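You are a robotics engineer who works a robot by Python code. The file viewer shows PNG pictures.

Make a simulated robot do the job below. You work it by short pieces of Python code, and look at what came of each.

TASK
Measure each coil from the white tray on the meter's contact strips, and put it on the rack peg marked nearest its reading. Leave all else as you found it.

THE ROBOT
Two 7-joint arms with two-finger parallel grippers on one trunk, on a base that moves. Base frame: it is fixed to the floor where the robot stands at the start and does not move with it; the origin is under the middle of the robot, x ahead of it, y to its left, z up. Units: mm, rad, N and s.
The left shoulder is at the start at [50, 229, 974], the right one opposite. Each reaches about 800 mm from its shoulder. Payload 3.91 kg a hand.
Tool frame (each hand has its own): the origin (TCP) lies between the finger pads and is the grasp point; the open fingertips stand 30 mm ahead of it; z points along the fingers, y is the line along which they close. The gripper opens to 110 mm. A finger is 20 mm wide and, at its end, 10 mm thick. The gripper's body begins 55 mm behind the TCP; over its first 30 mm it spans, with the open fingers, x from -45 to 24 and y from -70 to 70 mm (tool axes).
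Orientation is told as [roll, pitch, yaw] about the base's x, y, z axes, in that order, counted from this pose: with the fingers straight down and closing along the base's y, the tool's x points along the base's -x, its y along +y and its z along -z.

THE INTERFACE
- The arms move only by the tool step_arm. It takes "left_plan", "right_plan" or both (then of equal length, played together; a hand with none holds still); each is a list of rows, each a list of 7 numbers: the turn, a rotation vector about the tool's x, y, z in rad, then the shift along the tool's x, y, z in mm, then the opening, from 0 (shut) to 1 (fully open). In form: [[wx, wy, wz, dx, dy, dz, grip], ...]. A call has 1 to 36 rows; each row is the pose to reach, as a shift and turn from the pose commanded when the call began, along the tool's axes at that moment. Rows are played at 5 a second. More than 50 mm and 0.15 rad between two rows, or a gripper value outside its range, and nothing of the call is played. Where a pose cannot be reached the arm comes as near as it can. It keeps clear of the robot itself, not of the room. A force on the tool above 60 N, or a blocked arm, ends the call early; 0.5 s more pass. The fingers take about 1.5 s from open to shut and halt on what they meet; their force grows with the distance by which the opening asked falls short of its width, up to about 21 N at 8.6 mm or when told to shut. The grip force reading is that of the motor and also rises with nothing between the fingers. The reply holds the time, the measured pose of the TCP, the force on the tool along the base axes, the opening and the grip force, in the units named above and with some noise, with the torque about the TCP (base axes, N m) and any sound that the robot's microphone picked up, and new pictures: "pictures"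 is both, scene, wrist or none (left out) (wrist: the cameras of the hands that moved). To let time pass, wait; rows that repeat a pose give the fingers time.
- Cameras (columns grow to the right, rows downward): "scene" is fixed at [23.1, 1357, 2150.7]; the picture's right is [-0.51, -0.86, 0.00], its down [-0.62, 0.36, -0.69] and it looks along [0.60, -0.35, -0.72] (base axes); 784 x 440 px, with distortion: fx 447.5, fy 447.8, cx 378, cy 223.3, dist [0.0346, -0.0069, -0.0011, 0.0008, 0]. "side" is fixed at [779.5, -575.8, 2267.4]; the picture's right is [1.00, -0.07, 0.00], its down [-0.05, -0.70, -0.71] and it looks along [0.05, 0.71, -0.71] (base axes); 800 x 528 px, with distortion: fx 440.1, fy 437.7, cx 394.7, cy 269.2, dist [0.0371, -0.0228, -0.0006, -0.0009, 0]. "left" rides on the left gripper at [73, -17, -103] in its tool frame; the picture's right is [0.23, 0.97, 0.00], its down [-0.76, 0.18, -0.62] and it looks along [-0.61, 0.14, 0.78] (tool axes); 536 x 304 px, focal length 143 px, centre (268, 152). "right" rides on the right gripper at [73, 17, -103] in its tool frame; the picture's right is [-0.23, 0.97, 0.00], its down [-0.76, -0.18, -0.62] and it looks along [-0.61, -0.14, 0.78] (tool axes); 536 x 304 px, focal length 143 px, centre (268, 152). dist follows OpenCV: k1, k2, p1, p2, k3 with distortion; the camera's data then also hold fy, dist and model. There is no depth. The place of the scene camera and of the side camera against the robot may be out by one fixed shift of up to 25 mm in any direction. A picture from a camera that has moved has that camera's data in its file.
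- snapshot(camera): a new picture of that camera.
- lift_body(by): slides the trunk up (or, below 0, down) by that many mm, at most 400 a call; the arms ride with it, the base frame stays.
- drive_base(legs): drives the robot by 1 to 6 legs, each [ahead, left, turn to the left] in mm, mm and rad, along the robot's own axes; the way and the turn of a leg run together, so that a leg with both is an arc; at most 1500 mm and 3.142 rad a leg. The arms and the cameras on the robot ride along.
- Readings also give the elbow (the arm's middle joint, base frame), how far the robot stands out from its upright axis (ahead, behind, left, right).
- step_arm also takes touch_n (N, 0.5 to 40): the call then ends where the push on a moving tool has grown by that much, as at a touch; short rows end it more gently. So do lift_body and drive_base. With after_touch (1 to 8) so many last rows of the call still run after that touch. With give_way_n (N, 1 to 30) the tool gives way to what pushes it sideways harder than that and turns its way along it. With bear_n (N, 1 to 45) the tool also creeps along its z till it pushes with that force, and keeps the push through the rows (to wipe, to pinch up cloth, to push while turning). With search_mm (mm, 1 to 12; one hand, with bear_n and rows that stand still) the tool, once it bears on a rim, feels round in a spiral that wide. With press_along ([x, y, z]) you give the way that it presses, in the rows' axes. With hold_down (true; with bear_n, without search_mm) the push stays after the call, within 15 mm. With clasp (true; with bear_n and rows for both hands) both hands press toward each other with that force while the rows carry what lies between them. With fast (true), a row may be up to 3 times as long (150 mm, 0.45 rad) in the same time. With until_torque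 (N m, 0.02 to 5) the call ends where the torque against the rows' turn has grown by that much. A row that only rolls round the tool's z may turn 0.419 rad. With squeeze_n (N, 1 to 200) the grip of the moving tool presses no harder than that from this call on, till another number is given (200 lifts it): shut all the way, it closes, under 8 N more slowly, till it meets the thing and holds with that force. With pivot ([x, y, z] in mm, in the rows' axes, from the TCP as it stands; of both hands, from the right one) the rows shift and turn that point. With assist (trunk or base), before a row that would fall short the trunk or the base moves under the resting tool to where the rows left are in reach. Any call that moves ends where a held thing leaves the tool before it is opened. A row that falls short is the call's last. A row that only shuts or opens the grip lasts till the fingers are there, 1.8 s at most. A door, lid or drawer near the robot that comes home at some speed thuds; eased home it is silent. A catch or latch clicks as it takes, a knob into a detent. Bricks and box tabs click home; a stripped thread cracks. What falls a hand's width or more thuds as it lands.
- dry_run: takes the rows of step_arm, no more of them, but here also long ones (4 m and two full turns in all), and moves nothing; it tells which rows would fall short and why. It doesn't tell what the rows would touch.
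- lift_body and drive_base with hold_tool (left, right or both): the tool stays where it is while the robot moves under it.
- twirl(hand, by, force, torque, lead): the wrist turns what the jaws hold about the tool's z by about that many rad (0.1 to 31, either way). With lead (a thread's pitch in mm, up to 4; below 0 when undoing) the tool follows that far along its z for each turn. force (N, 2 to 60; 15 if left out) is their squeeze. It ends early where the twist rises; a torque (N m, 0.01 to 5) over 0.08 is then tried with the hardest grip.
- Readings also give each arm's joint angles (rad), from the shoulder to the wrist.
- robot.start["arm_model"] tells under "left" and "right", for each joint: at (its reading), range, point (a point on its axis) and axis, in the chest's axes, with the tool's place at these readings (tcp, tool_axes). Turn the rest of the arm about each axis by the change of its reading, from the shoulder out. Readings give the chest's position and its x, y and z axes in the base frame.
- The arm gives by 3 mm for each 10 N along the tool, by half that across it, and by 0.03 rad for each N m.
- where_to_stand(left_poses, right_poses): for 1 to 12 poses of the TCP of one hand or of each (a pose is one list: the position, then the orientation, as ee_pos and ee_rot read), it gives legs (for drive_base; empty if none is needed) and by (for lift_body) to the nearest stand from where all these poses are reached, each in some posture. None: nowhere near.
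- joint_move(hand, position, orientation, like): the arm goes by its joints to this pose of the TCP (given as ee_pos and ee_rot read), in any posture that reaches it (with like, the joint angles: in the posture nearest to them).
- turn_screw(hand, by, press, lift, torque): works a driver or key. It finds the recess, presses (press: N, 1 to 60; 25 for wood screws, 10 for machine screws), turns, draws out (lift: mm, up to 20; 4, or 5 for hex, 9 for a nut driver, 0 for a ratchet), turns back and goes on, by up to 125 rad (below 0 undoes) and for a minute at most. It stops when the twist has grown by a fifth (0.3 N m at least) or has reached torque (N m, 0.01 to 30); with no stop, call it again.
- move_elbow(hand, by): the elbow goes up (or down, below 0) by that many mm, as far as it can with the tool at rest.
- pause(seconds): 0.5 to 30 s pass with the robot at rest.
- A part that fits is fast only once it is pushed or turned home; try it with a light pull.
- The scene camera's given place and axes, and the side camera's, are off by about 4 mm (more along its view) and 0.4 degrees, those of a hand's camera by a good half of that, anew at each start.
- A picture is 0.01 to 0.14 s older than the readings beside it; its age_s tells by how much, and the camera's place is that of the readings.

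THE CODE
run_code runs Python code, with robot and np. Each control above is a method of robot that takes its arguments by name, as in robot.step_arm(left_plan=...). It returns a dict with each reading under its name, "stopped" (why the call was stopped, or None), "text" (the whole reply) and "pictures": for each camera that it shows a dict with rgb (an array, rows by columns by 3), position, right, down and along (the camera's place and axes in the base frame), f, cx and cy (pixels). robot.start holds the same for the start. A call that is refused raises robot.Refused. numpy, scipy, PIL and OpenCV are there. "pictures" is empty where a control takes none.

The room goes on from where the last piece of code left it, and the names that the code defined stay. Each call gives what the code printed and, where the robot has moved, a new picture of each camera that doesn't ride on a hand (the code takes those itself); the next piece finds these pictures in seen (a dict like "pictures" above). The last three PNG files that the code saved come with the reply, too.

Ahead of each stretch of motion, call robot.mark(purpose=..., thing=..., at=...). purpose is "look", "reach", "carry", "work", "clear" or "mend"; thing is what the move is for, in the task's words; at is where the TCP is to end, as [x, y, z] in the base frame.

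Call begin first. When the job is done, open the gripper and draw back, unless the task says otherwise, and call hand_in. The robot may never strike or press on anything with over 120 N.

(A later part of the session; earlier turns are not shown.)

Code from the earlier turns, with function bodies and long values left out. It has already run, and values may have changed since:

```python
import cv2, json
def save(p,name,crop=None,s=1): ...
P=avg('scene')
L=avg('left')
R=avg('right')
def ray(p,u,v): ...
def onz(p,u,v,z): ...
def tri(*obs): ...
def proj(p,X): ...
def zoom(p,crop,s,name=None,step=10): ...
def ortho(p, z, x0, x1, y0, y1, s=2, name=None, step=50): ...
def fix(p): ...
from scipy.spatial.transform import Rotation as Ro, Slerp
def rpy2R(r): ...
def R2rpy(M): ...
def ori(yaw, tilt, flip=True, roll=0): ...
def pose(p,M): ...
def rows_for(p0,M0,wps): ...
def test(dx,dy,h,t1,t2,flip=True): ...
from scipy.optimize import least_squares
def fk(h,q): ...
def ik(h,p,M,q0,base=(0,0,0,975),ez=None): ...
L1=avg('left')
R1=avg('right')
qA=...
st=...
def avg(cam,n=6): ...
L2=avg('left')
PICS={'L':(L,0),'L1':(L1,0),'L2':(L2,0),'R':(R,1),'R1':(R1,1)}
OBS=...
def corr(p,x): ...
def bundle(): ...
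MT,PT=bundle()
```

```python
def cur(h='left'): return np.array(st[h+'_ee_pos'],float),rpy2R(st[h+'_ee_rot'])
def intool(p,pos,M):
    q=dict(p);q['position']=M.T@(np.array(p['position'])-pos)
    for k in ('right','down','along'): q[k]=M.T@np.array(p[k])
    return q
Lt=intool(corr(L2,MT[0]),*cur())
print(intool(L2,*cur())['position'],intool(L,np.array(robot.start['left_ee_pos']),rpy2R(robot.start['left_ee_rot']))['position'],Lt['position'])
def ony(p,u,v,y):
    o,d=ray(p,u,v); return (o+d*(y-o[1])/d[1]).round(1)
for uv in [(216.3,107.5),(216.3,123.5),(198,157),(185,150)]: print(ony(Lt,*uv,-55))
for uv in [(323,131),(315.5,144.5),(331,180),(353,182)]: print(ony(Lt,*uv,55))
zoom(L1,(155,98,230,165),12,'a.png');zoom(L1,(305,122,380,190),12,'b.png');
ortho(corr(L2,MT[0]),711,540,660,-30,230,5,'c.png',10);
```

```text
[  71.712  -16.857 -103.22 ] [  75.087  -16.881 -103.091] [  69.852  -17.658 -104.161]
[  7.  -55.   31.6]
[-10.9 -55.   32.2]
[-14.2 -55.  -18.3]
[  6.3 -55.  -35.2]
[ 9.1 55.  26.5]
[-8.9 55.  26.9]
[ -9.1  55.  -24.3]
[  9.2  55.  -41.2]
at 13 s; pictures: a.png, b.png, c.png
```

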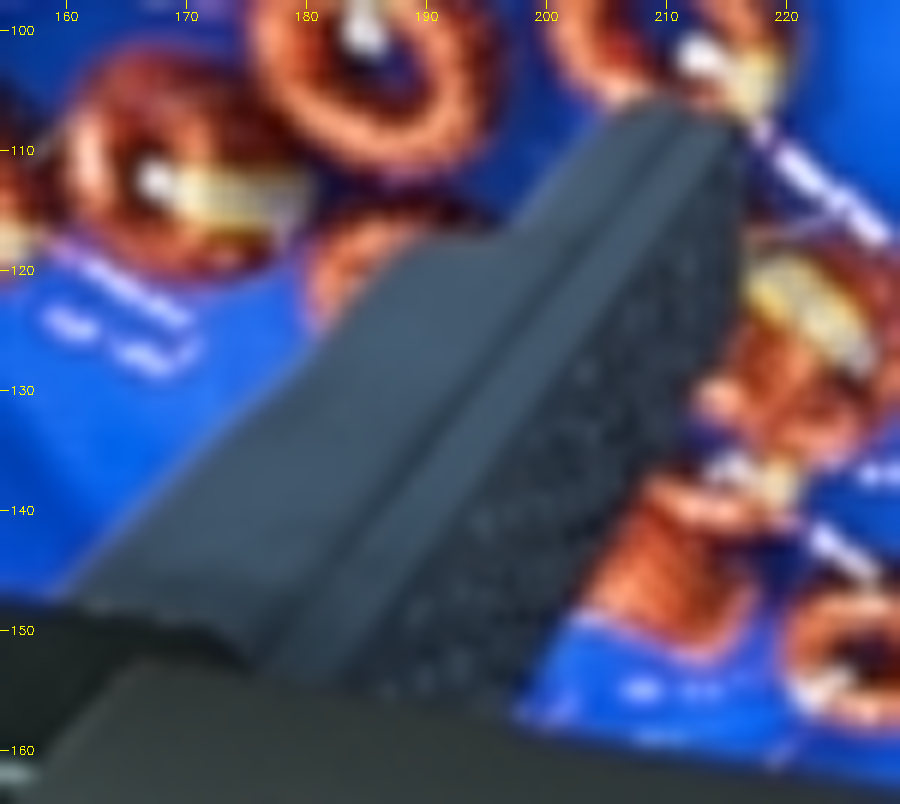

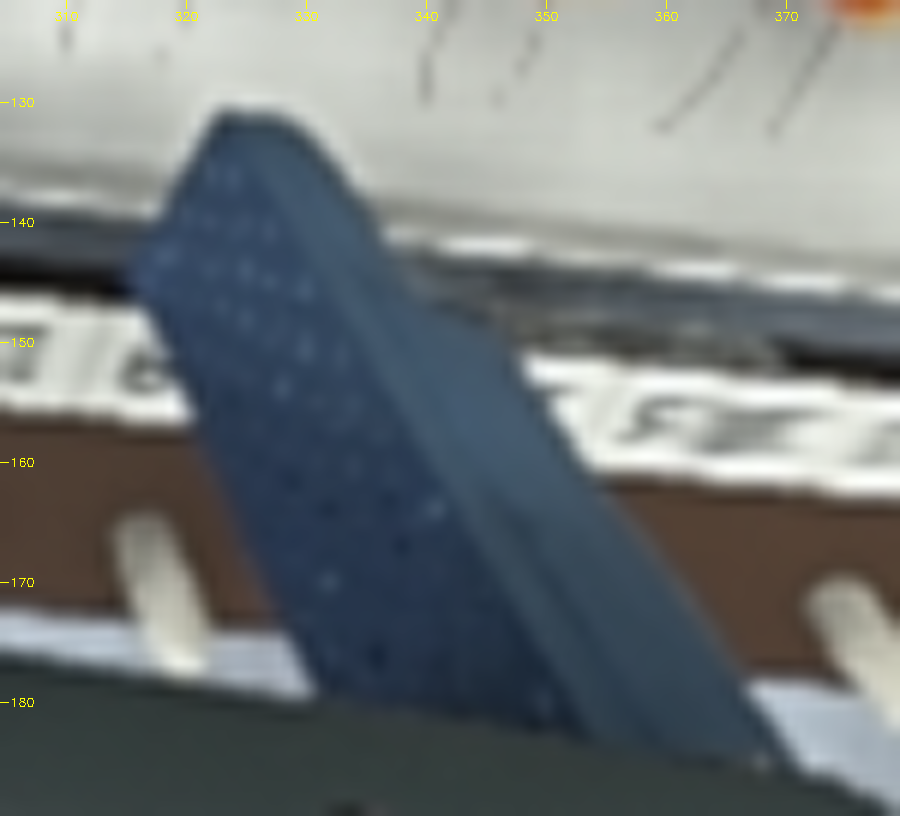

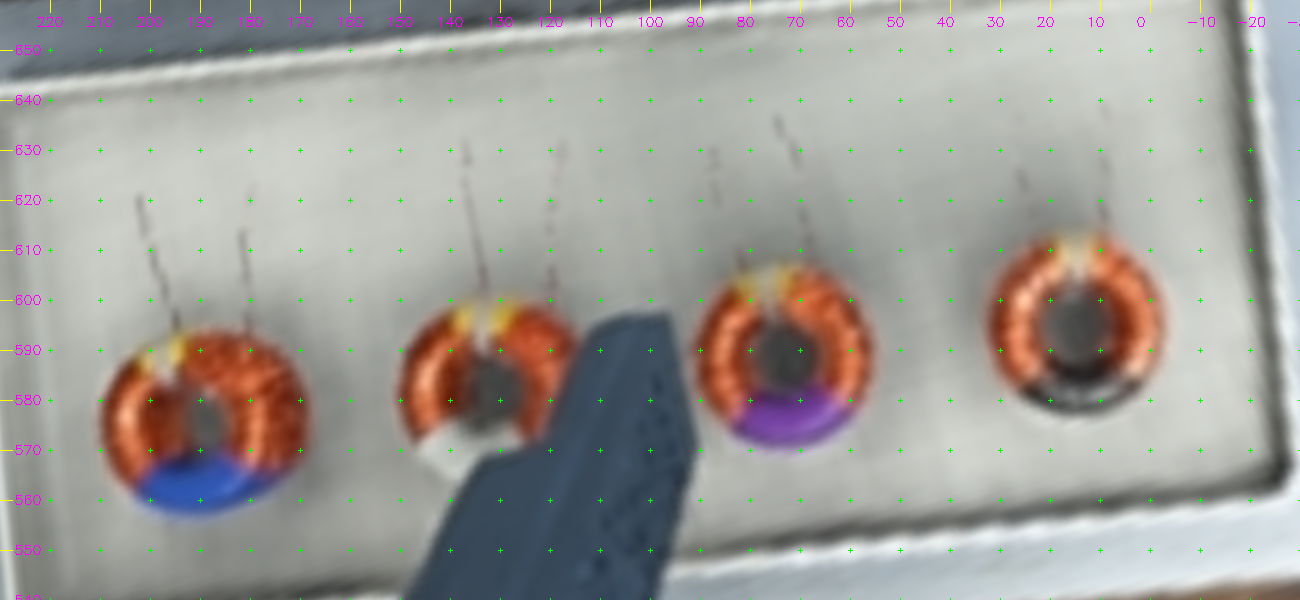

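```python
from scipy.interpolate import PchipInterpolator, CubicSpline
CMD={'left':[np.array([585.,15,836]),ori(6,25),1.0],'right':[*cur('right'),1.0]}
def ease(n): 
    t=np.arange(1,n+1)/n; return t*t*(3-2*t)
def line(h,p,M=None,g=None,n=6,gn=None):
    p0,M0,g0=CMD[h]; M=M0 if M is None else M; g=g0 if g is None else g
    w=Ro.from_matrix(M0.T@M).as_rotvec(); gn=gn or n
    return [(p0+(np.array(p,float)-p0)*s,M0@Ro.from_rotvec(w*s).as_matrix(),g0+(g-g0)*min(1,(i+1)/gn)) for i,s in enumerate(ease(n))]
def brief(h='left'):
    print('t',st['clock'],'pos',st[h+'_ee_pos'],'rot',st[h+'_ee_rot'],'F',st[h+'_contact_force'],'T',st[h+'_torque'],'gap',st[h+'_finger_gap'],'gf',st[h+'_gripper_force'],'stop',st['stopped'],{k:v for k,v in st.items() if k not in robot.start})
def play(left=None,right=None,dry=False,**kw):
    a={}
    for h,w in (('left',left),('right',right)):
        if w: a[h+'_plan']=rows_for(CMD[h][0],CMD[h][1],w)
    if dry:
        print(robot.dry_run(**a)['text']); return
    global st
    st=robot.step_arm(**a,**kw)
    for h,w in (('left',left),('right',right)):
        if w:
            CMD[h]=[np.array(w[-1][0],float),w[-1][1],w[-1][2]]
            if st['stopped']: CMD[h][0],CMD[h][1]=cur(h); print(st['text'])
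            brief(h)
D1=tri((corr(L,MT[0]),86.5,226),(fix(P),573.3,179))[0];D2=tri((corr(L,MT[0]),24,236),(fix(P),591.5,164.5))[0];print(D1,D2)
Rt=intool(R1,*cur('right'))
for p,yw in [((690,-700,850),0),((660,-700,880),0),((660,-690,880),-8)]:
    M=ori(yw,0,False)
    print(p,yw,[ (proj(Rt,M.T@(X-np.array(p)))*2.5).round() for X in (D1,D2,PT['gap'])])
robot.mark(purpose='reach',thing='black-taped coil in the white tray',at=[586,14.2,735])
play(left=line('left',[586,14.2,735],g=45/110,n=9,gn=4))
L3=avg('left');save(L3,'a.png',s=2.5);zoom(L3,(215,60,315,170),10,'b.png');ortho(corr(L3,MT[0]),711,540,660,-30,110,8,'c.png',10);
```

```text
[ 943.1 -234.7  767.7] [ 948.9 -351.7  803.7]
(690, -700, 850) 0 [array([1323.,  448.]), array([1195.,  513.]), array([1046.,  179.])]
(660, -700, 880) 0 [array([1246.,  444.]), array([1133.,  500.]), array([994., 217.])]
(660, -690, 880) -8 [array([1349.,  383.]), array([1208.,  460.]), array([999., 172.])]
t 14.9 pos [586.0, 13.5, 734.4] rot [-0.002, 0.437, -3.036] F [0.0, 0.4, 0.9] T [0.0, -0.03, -0.01] gap 44.6 gf 0.0 stop None {"left joints allow a turn about the tool's z of": [4.014, -2.094], 'stops so far': 1}
at 15 s; pictures: scene, side, a.png, b.png, c.png
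```

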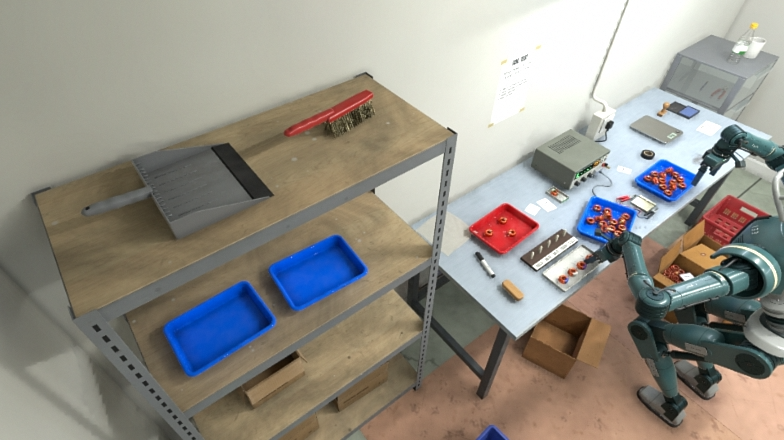

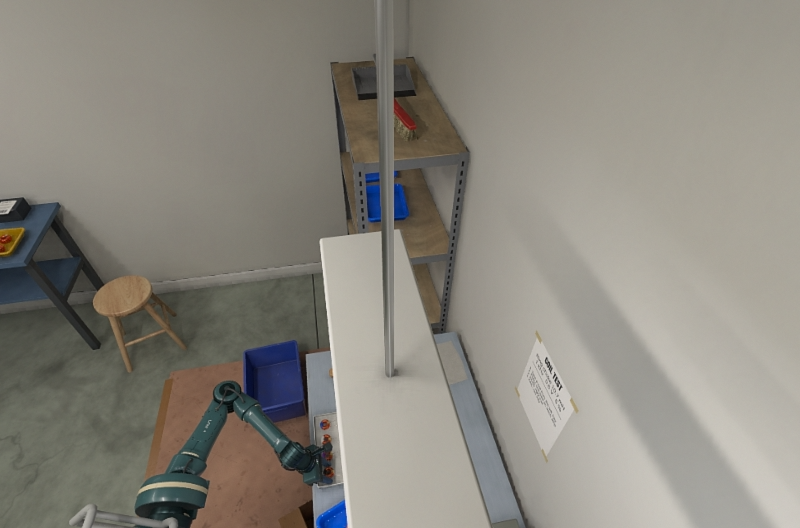

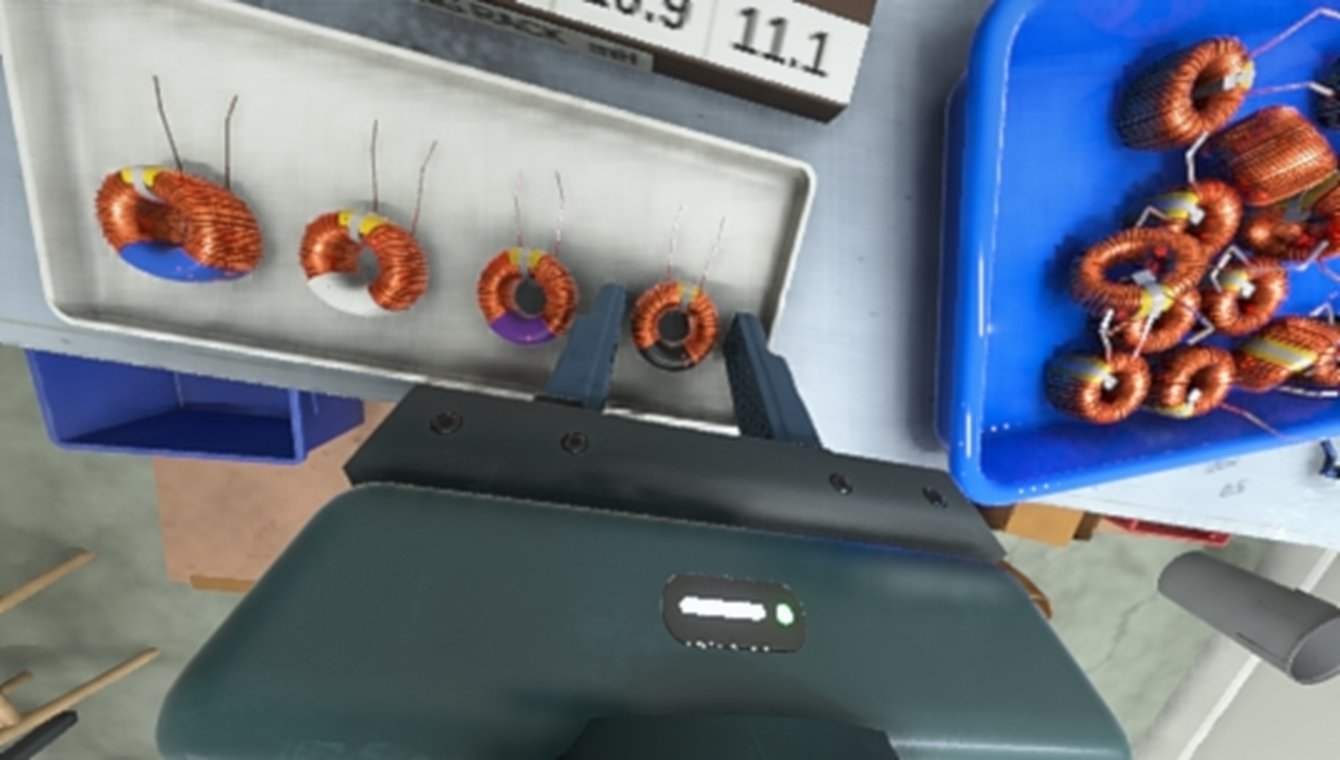

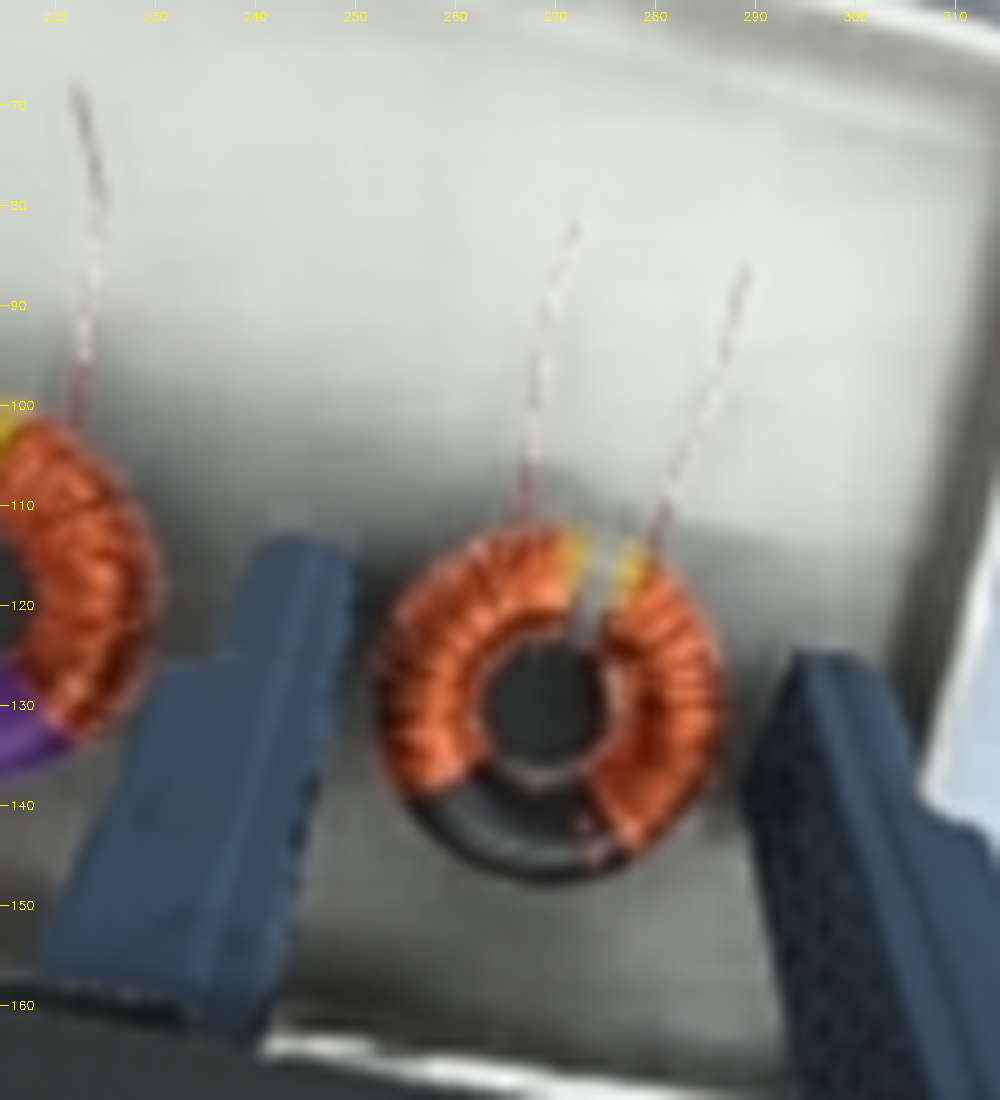

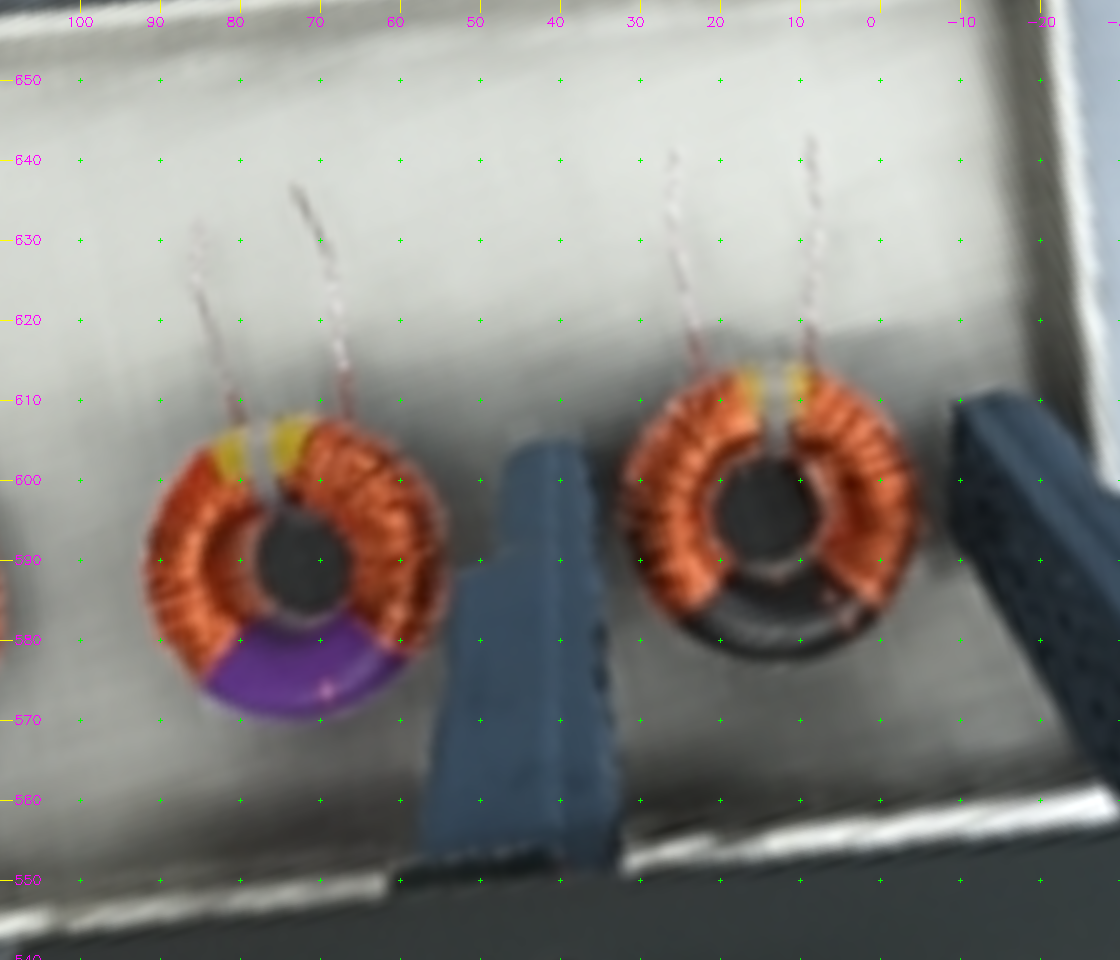

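```python
zoom(L3,(30,20,190,135),8,'a.png');zoom(L3,(150,0,360,55),6,'b.png');zoom(L3,(180,60,300,150),10,'c.png');
```

```text
at 15 s; pictures: a.png, b.png, c.png
```

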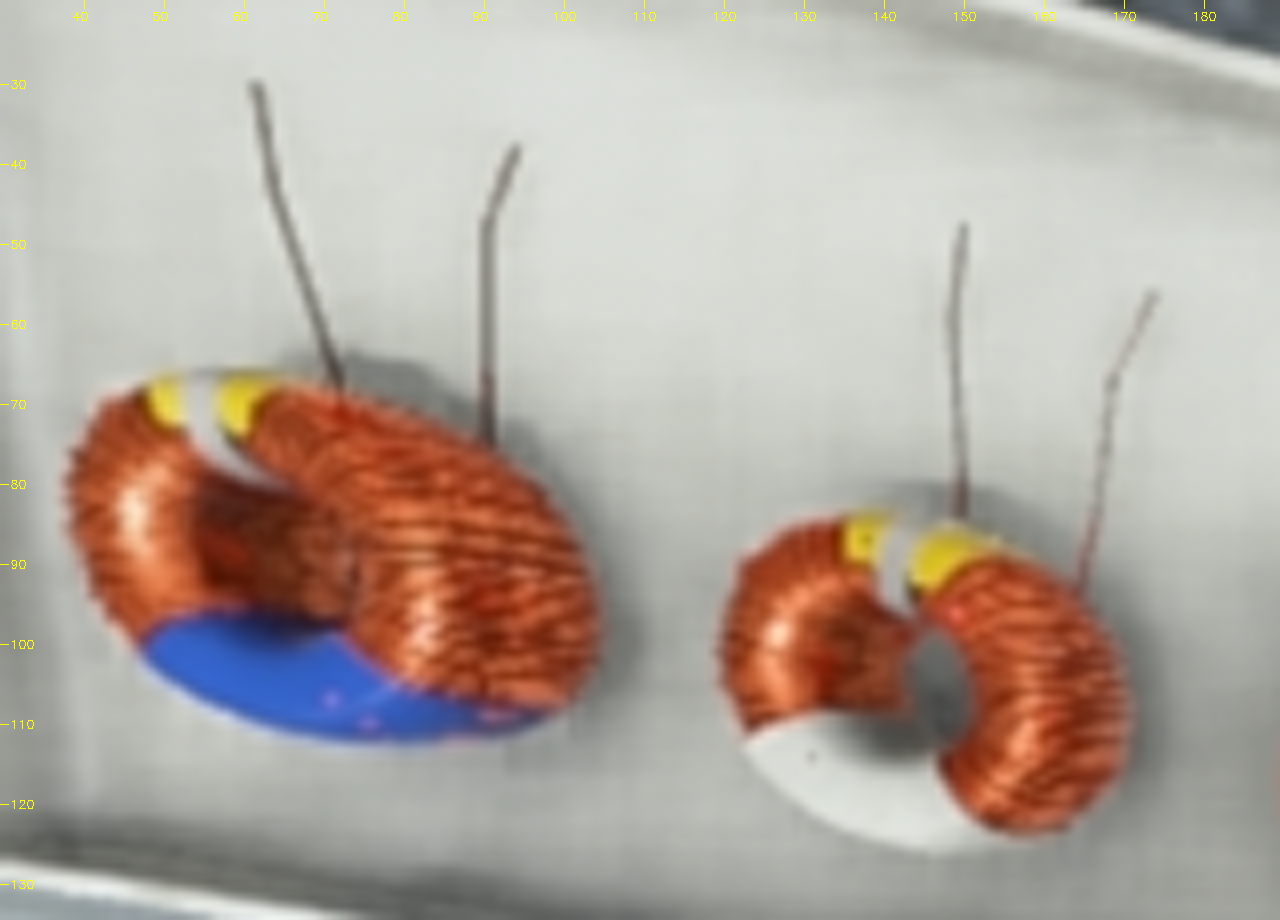

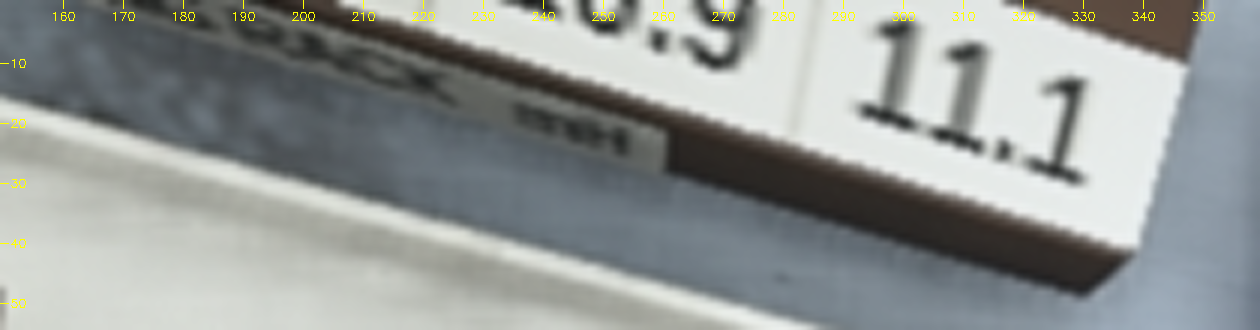

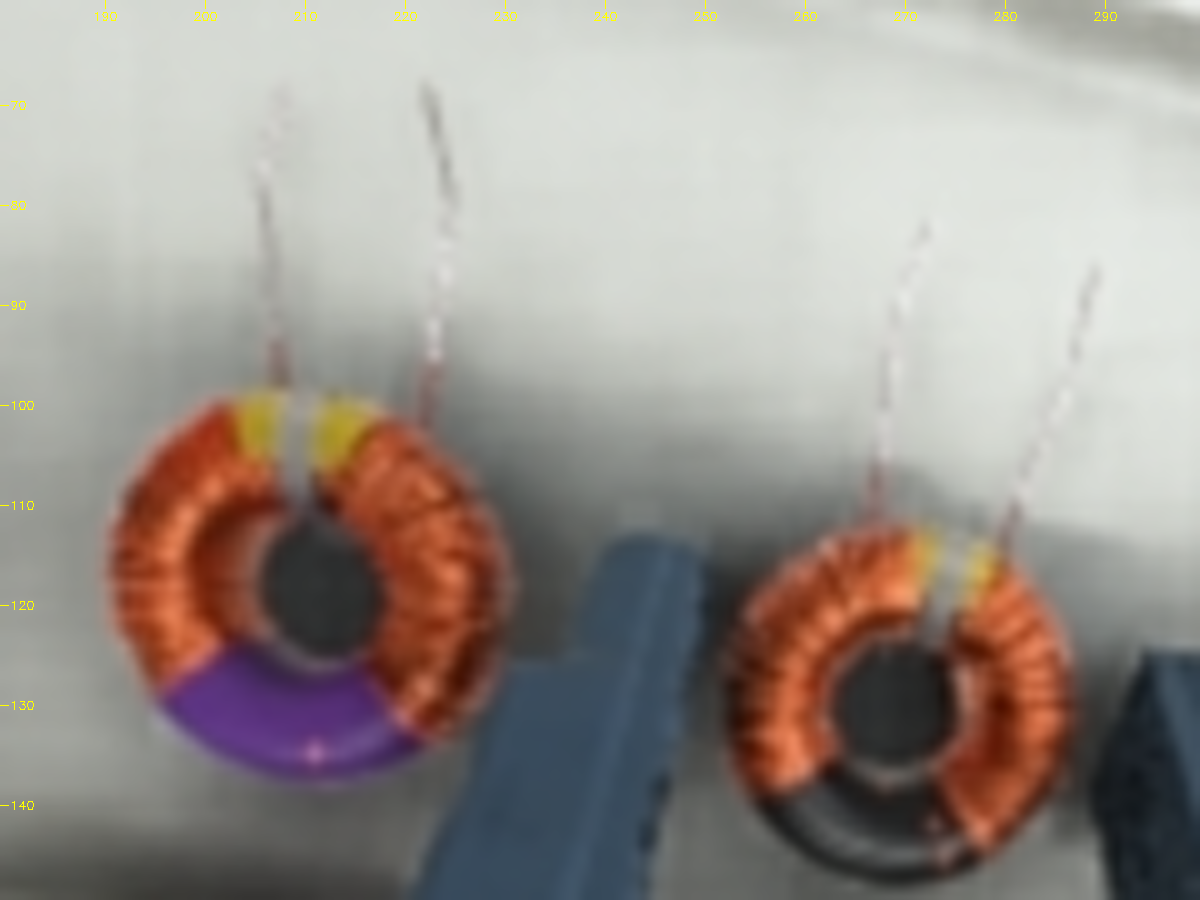

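```python
PICS['L3']=(L3,0)
for k,uv in {'lb1':(94,37.7),'lb2':(61.3,30),'lw1':(173.6,56),'lw2':(149.9,47.4),'lp1':(222.2,68),'blue':(71,89.3),'white':(145,105),'purple':(210.4,118),'black':(269.4,130),'rk_nr':(339,41),'rk_lr':(347.5,10.3)}.items(): OBS[k]['L3']=uv
OBS['lp2']={'L3':(207.7,68.5),'L2':(227,88),'L1':(345.7,130.3)}
OBS['lk1']={'L3':(289,86),'L2':(275,99.7),'L1':(310,126)}
OBS['lk2']={'L3':(272.3,81.7),'L1':(317.7,127)}
OBS['lw1k']={'L3':(168.4,67.3),'L1':(363,128.5)}
OBS['lp1k']={'L3':(224.7,79.5),'L1':(340.3,126.3)}
OBS['rk_nrb']={'L3':(330.7,48.5),'L2':(300.7,75),'L1':(288.7,141.3)}
MT,PT=bundle()
for k,v in PT.items(): print(k,v.round(1))
# lead roots: match along the line seen in L1
C=lambda p:corr(p,MT[0])
for uv,(a,b) in [((149.5,80),((374,124),(371.5,128))),((165.7,88),((370,119.5),(366.5,124))),((90.2,68),((397.5,123.5),(393,129))),((222.7,96),((344,118),(341.5,123)))]:
    best=min((tri((C(L3),*uv),(C(L1),*(np.array(a)+(np.array(b)-a)*s))) for s in np.linspace(-1,1,81)),key=lambda t:t[1][0]);print(best)
```

```text
mount [[-1.436  2.317  0.332 -0.    -0.001 -0.002]
 [ 1.345  0.468  0.408 -0.001  0.003 -0.001]] cost 32.65585914356846 89
[[-0.012  0.286  0.028 -0.001  0.    -0.   ]
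 [-0.034 -0.12  -0.297  0.    -0.001  0.001]
 [ 0.426 -0.094 -0.142  0.     0.    -0.   ]
 [ 0.012 -0.003 -0.026  0.     0.    -0.   ]
 [ 0.06   0.035  0.055 -0.     0.     0.   ]
 [-0.53   0.064  0.94  -0.    -0.    -0.   ]]
nr [ 669.6 -495.1  708.7]
nl [ 660.3 -417.5  709.1]
fl [ 739.4 -410.   708.8]
fr [ 747.7 -485.8  710. ]
gap [ 706.5 -473.   710.9]
bl [ 631.7 -385.7  704.5]
0.5 [ 605.2 -340.5  698.6]
flb [ 739.8 -412.6  696.3]
black [595.5  14.9 712.5]
purple [589.1  73.4 711.9]
white [582.5 131.6 711.2]
blue [576.3 189.4 711.5]
rk_nl [663.  245.6 712.1]
rk_nr [692.2 -20.7 714.6]
rk_lr [716.8 -18.2 714. ]
peg5b [740.8  13.3 716.9]
peg5t [745.   15.1 751.5]
peg4b [734.7  64.6 717.9]
lb1 [624.3 186.5 699.3]
lb2 [621.5 210.4 699.5]
lw1 [633.1 121.3 699.8]
lw2 [633.4 144.  696.4]
lp1 [637.7  76.1 702.5]
lp2 [632.6  88.5 702.9]
lk1 [642.6   8.7 705.8]
lk2 [642.   26.  703.4]
lw1k [621.6 122.3 702.5]
lp1k [628.2  70.7 704.5]
rk_nrb [692.  -20.7 700.3]
(array([605.5, 135.9, 704. ]), [0.0, 0.0])
(array([603.2, 121.2, 704. ]), [0.0, 0.0])
(array([598.5, 195.9, 691.6]), [0.0, 0.0])
(array([613.5,  68.9, 703.6]), [0.0, 0.0])
at 15 s; pictures: none, as the robot has not moved
```

```python
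def prof(n,a=.28):
    t=np.linspace(0,1,2001);v=np.minimum(1,np.minimum(t,1-t)/a);v=np.sin(v*np.pi/2)
    s=np.cumsum(v);s/=s[-1];return np.interp(np.arange(1,n+1)/n,t,s)
def arc(h,p1,M1,zt,g=None,vmax=42,r0=.08,r1=.9,back=None,n=None,g0=.15,g1=.6):
    p0,M0,ga=CMD[h];p1=np.array(p1,float);g=ga if g is None else g
    from scipy.interpolate import BSpline
    a=np.array([p0[0],p0[1],zt]);b=np.array([p1[0],p1[1],zt])
    if back is not None: a=a+back
    cp=np.array([p0,p0+(a-p0)*.6,a,a+(b-a)*.3,a+(b-a)*.7,b,p1+(b-p1)*.6,p1])
    k=np.r_[[0]*3,np.linspace(0,1,len(cp)-2),[1]*3]
    X=BSpline(k,cp,3)(np.linspace(0,1,1000));s=np.r_[0,np.cumsum(np.linalg.norm(np.diff(X,axis=0),axis=1))]
    w=Ro.from_matrix(M0.T@M1).as_rotvec()
    for m in ([n] if n else range(6,37)):
        u=prof(m);r=np.clip((u-r0)/(r1-r0),0,1)
        if np.diff(np.r_[0,u]).max()*s[-1]<=vmax and np.diff(np.r_[0,r]).max()*np.linalg.norm(w)<=.135: break
    return [(np.array([np.interp(ui*s[-1],s,X[:,j]) for j in range(3)]),M0@Ro.from_rotvec(w*ri).as_matrix(),ga+(g-ga)*float(np.clip((ui-g0)/(g1-g0),0,1))) for ui,ri in zip(u,r)]
MG=ori(6,25);MM=ori(-84,13)
G=np.array([586,14.2,735.])
lead_t=MG.T@(np.array([637,16.7,704])-G); coil_t=MG.T@(np.array([595.5,14.9,711.5])-G)
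print(lead_t,coil_t)
robot.mark(purpose='reach',thing='black-taped coil in the white tray',at=list(G))
play(left=[(CMD['left'][0],CMD['left'][1],0.0)])
L4=avg('left');zoom(L4,(215,60,315,170),8,'a.png')
GAP=np.array([706.5,-473,710.9])
hov=GAP+[0,0,12]-MM@lead_t;print(hov)
wl=arc('left',hov,MM,835);wr=line('right',[660,-700,880],ori(0,0,False),n=len(wl))
for w in wl: print(w[0].round(0),(w[0]+w[1]@coil_t).round(0))
play(wl,wr,dry=True)
print(tri((C(L1),113.5,103.5),(corr(R1,MT[1]),340,114)),tri((C(L1),248,68),(C(L2),356,165),(C(L3),388,200)))
```

```text
[33.104  2.845 49.641] [-1.302  0.297 25.322]
t 15.6 pos [586.1, 13.8, 734.5] rot [-0.002, 0.437, -3.036] F [0.6, -0.5, 0.3] T [0.01, 0.0, -0.01] gap 35.4 gf 21.1 stop None {'left_mean force': [0.09, -0.02, 0.45], 'right_mean force': [0.02, 0.01, 0.14], "left joints allow a turn about the tool's z of": [4.014, -2.094], 'stops so far': 1}
[ 704.79  -429.518  763.822]
[586.  14. 741.] [596.  15. 718.]
[586.  14. 760.] [596.  15. 736.]
[586.  13. 789.] [596.  13. 765.]
[590.  -1. 821.] [599.  -1. 797.]
[600. -38. 832.] [609. -39. 808.]
[610. -77. 835.] [619. -79. 811.]
[ 621. -117.  835.] [ 628. -119.  811.]
[ 632. -156.  835.] [ 638. -160.  811.]
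[ 642. -196.  835.] [ 648. -200.  811.]
[ 653. -236.  835.] [ 658. -240.  810.]
[ 663. -275.  835.] [ 667. -280.  810.]
[ 674. -315.  835.] [ 677. -320.  810.]
[ 685. -354.  834.] [ 687. -359.  809.]
[ 695. -393.  831.] [ 696. -398.  806.]
[ 703. -424.  816.] [ 703. -428.  791.]
[ 705. -429.  788.] [ 705. -434.  763.]
[ 705. -430.  770.] [ 705. -434.  745.]
[ 705. -430.  764.] [ 705. -434.  739.]
every row is in reach
(array([ 676.4, -349.6,  728.5]), [3.1, 3.1]) (array([ 569.2, -134.9,  743.5]), [8.6, 17.6, 10.0])
at 16 s; pictures: scene, side, a.png
```

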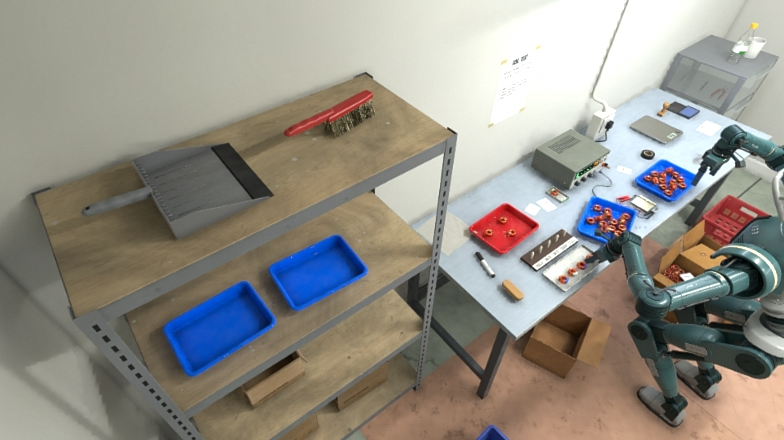

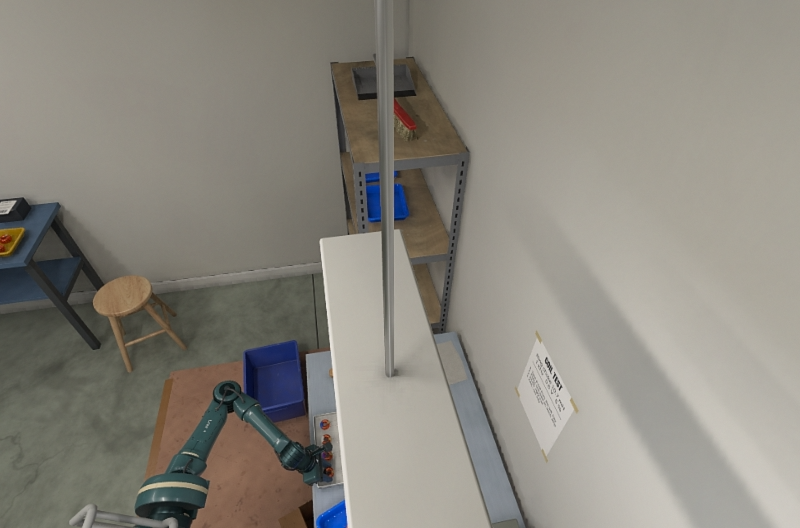

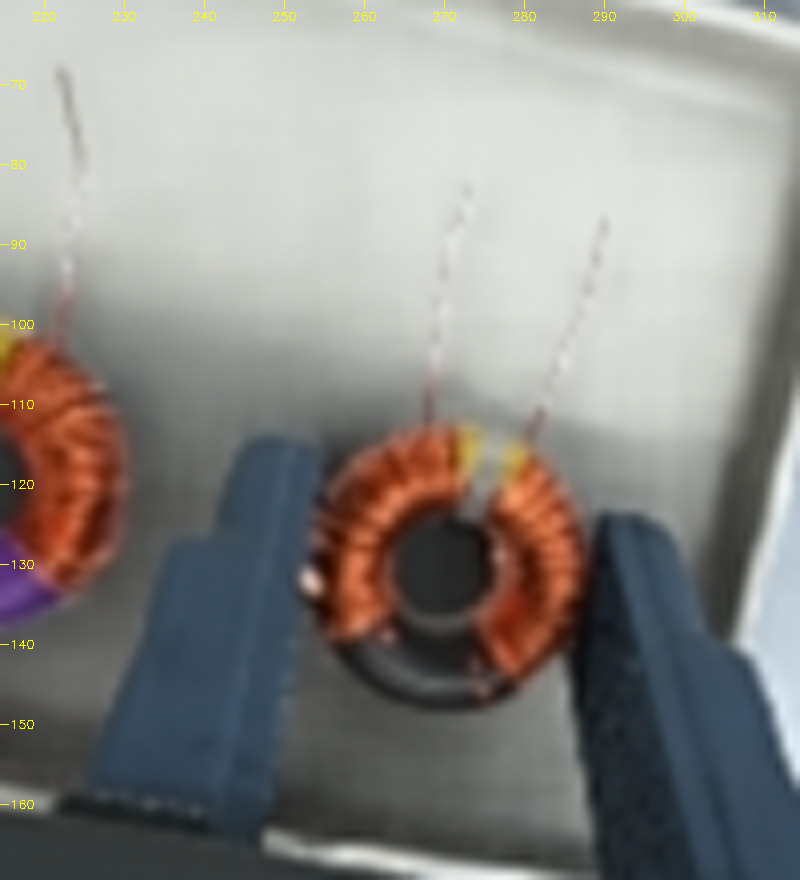

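```python
robot.mark(purpose='carry',thing="black-taped coil to the meter's contact strips",at=[float(v) for v in hov])
play(wl,wr)
L5=avg('left');R5=avg('right')
save(L5,'a.png',s=2.5);save(R5['rgb'][::-1,::-1].copy(),'b.png',s=2.5);zoom(L5,(205,50,345,170),9,'c.png');
```

```text
t 19.5 pos [705.0, -428.7, 763.1] rot [0.005, 0.23, 1.675] F [0.5, 0.1, -0.2] T [-0.03, 0.01, 0.03] gap 35.4 gf 20.7 stop None {"left joints allow a turn about the tool's z of": [2.443, -3.491], "right joints allow a turn about the tool's z of": [5.585, -0.175], 'stops so far': 1}
t 19.5 pos [659.6, -700.9, 881.1] rot [0.003, 0.001, 0.0] F [0.5, 0.6, 0.2] T [0.03, -0.01, 0.02] gap 109.9 gf 0.0 stop None {"left joints allow a turn about the tool's z of": [2.443, -3.491], "right joints allow a turn about the tool's z of": [5.585, -0.175], 'stops so far': 1}
at 20 s; pictures: scene, side, a.png, b.png, c.png
```

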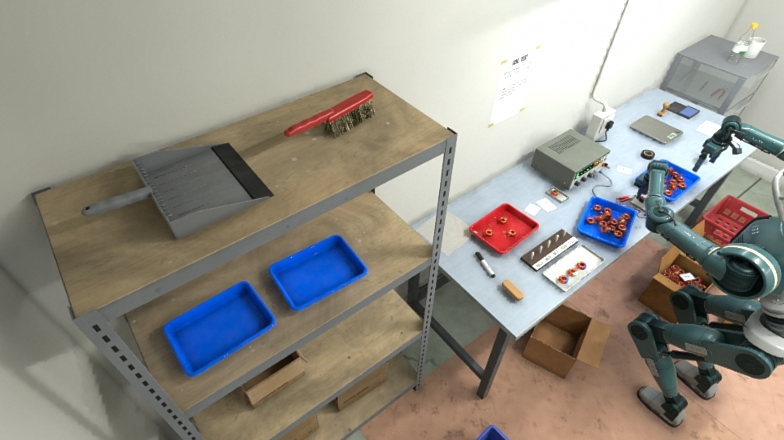

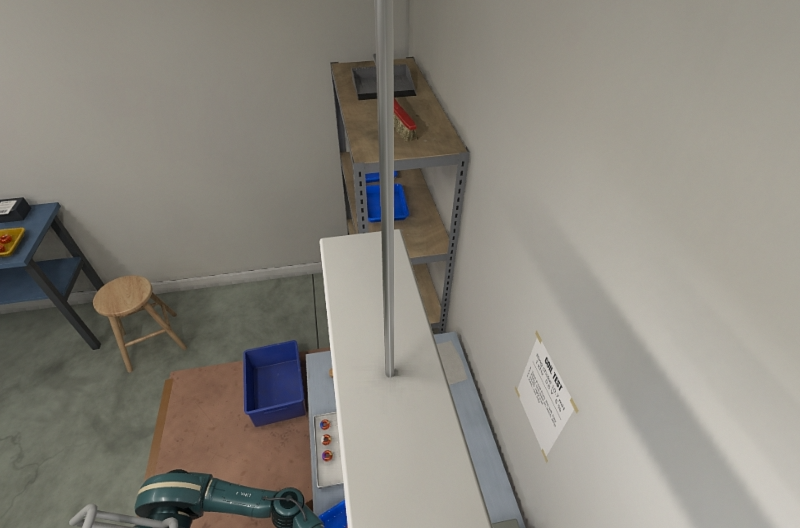

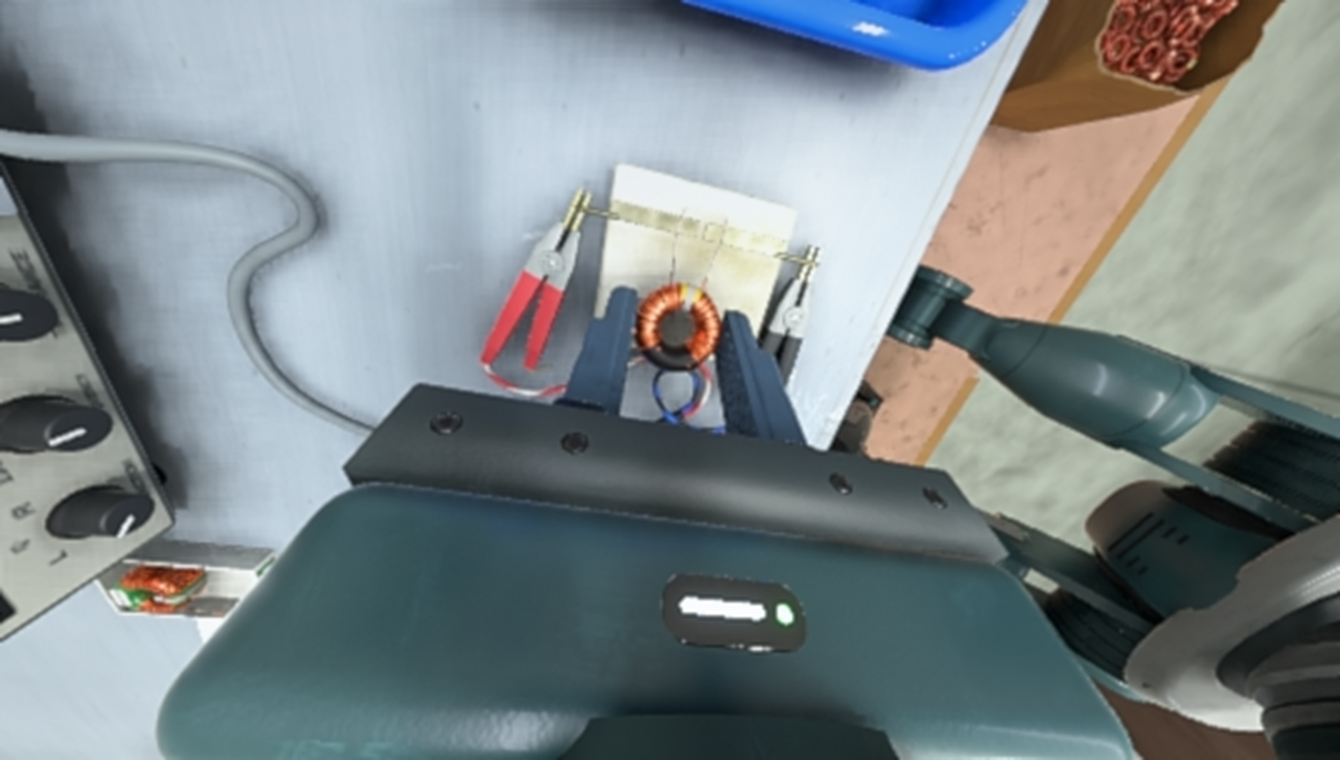

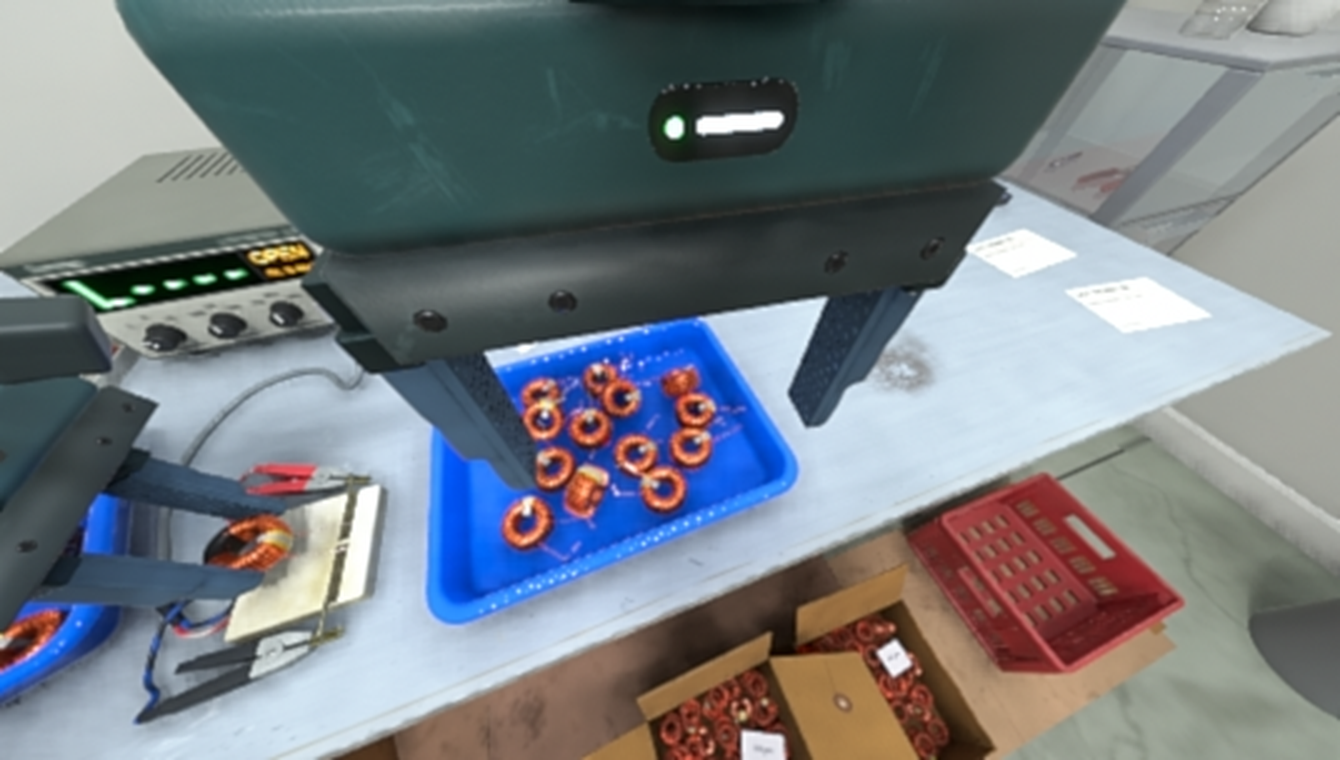

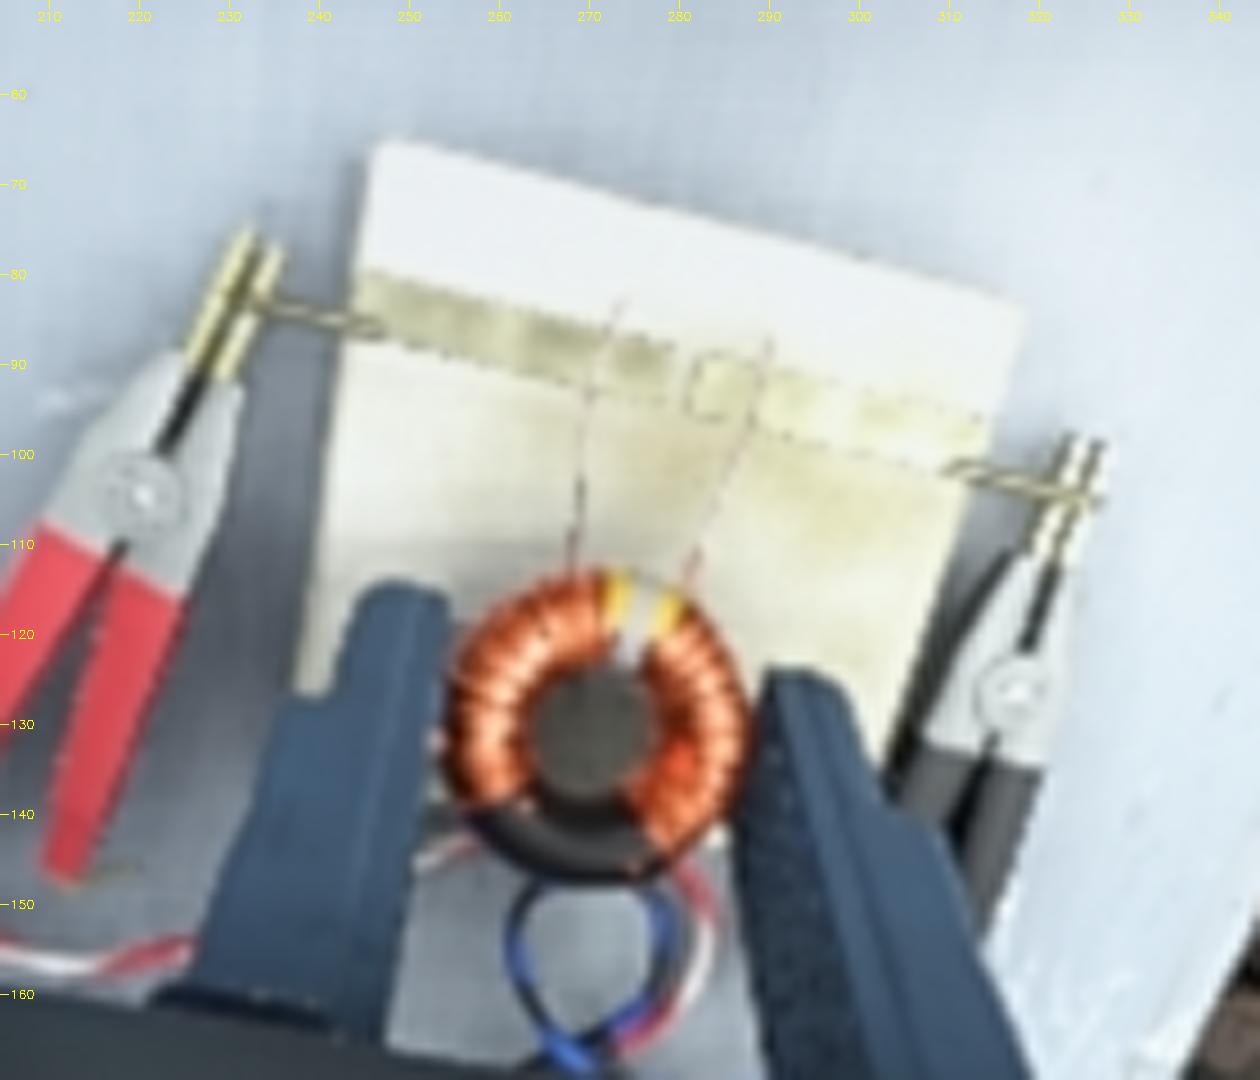

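```python
def disp(Rp=None):
    Rp=Rp or robot.snapshot(camera='right')['pictures']['right']
    a=Rp['rgb'][::-1,::-1].copy()
    src=np.float32([[30,276],[296,233],[330,278],[95,320]])/2.5
    H=cv2.getPerspectiveTransform(src,np.float32([[0,0],[800,0],[800,200],[0,200]]))
    return cv2.warpPerspective(a,H,(800,200),flags=cv2.INTER_CUBIC)
tgt=hov+[0,1.0,-13.5]
robot.mark(purpose='work',thing="black-taped coil's leads on the meter's contact strips",at=[float(v) for v in tgt])
play(line('left',tgt,n=5),touch_n=3)
ds=[]
import time
for i in range(4):
    r=robot.snapshot(camera='right');ds.append(disp(r['pictures']['right']));time.sleep(.3)
save(np.vstack(ds),'a.png')
L6=avg('left');R6=avg('right')
zoom(R6['rgb'][::-1,::-1].copy(),(0,80,200,304),5,'b.png');zoom(L6,(205,50,345,170),9,'c.png');
```

```text
clock: 20.9
left_ee_pos: [705.3, -428.9, 757.0]
left_ee_rot: [0.005, 0.23, 1.675]
left_contact_force: [0.0, 0.7, 0.2]
left_torque: [-0.01, -0.01, -0.01]
left_finger_gap: 35.4
left_gripper_force: 21.3
left_joint angles: [1.4, -0.122, -1.349, 0.866, -1.74, 1.443, -0.52]
left_elbow: [510.5, -151.8, 926.3]
right_ee_pos: [659.4, -700.6, 881.3]
right_ee_rot: [0.003, 0.001, 0.002]
right_contact_force: [0.5, -0.7, 0.0]
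right_torque: [0.01, 0.01, -0.01]
right_finger_gap: 109.9
right_gripper_force: 0.0
right_joint angles: [1.733, 1.035, -1.499, 1.47, -1.506, 1.789, -2.688]
right_elbow: [387.1, -810.9, 1003.1]
left joints allow a turn about the tool's z of: [2.443, -3.491]
trunk travel left (down, up): [-194.0, 309.0]
robot x, y, heading: [162.8, -326.5, 0.006]
stands out: [600.0, 295.0, 295.0, 545.0]
chest position: [161.2, -328.3, 975.4]
chest axes: [[1.0, 0.0091, 0.0], [-0.0091, 1.0, -0.0001], [0.0, 0.0001, 1.0]]
stops so far: 1
stopped in row 5 (left hand): the force on the tool changed by as much as was asked; the commanded pose now lies on the row's line, as far along as the tool got
t 20.9 pos [705.3, -428.9, 757.0] rot [0.005, 0.23, 1.675] F [0.0, 0.7, 0.2] T [-0.01, -0.01, -0.01] gap 35.4 gf 21.3 stop stopped in row 5 (left hand): the force on the tool changed by as much as was asked; the commanded pose now lies on the row's line, as far along as the tool got {"left joints allow a turn about the tool's z of": [2.443, -3.491], 'stops so far': 1, 'stopped in row 5 (left hand)': "the force on the tool changed by as much as was asked; the commanded pose now lies on the row's line, as far along as the tool got"}
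at 21 s; pictures: scene, side, a.png, b.png, c.png
```

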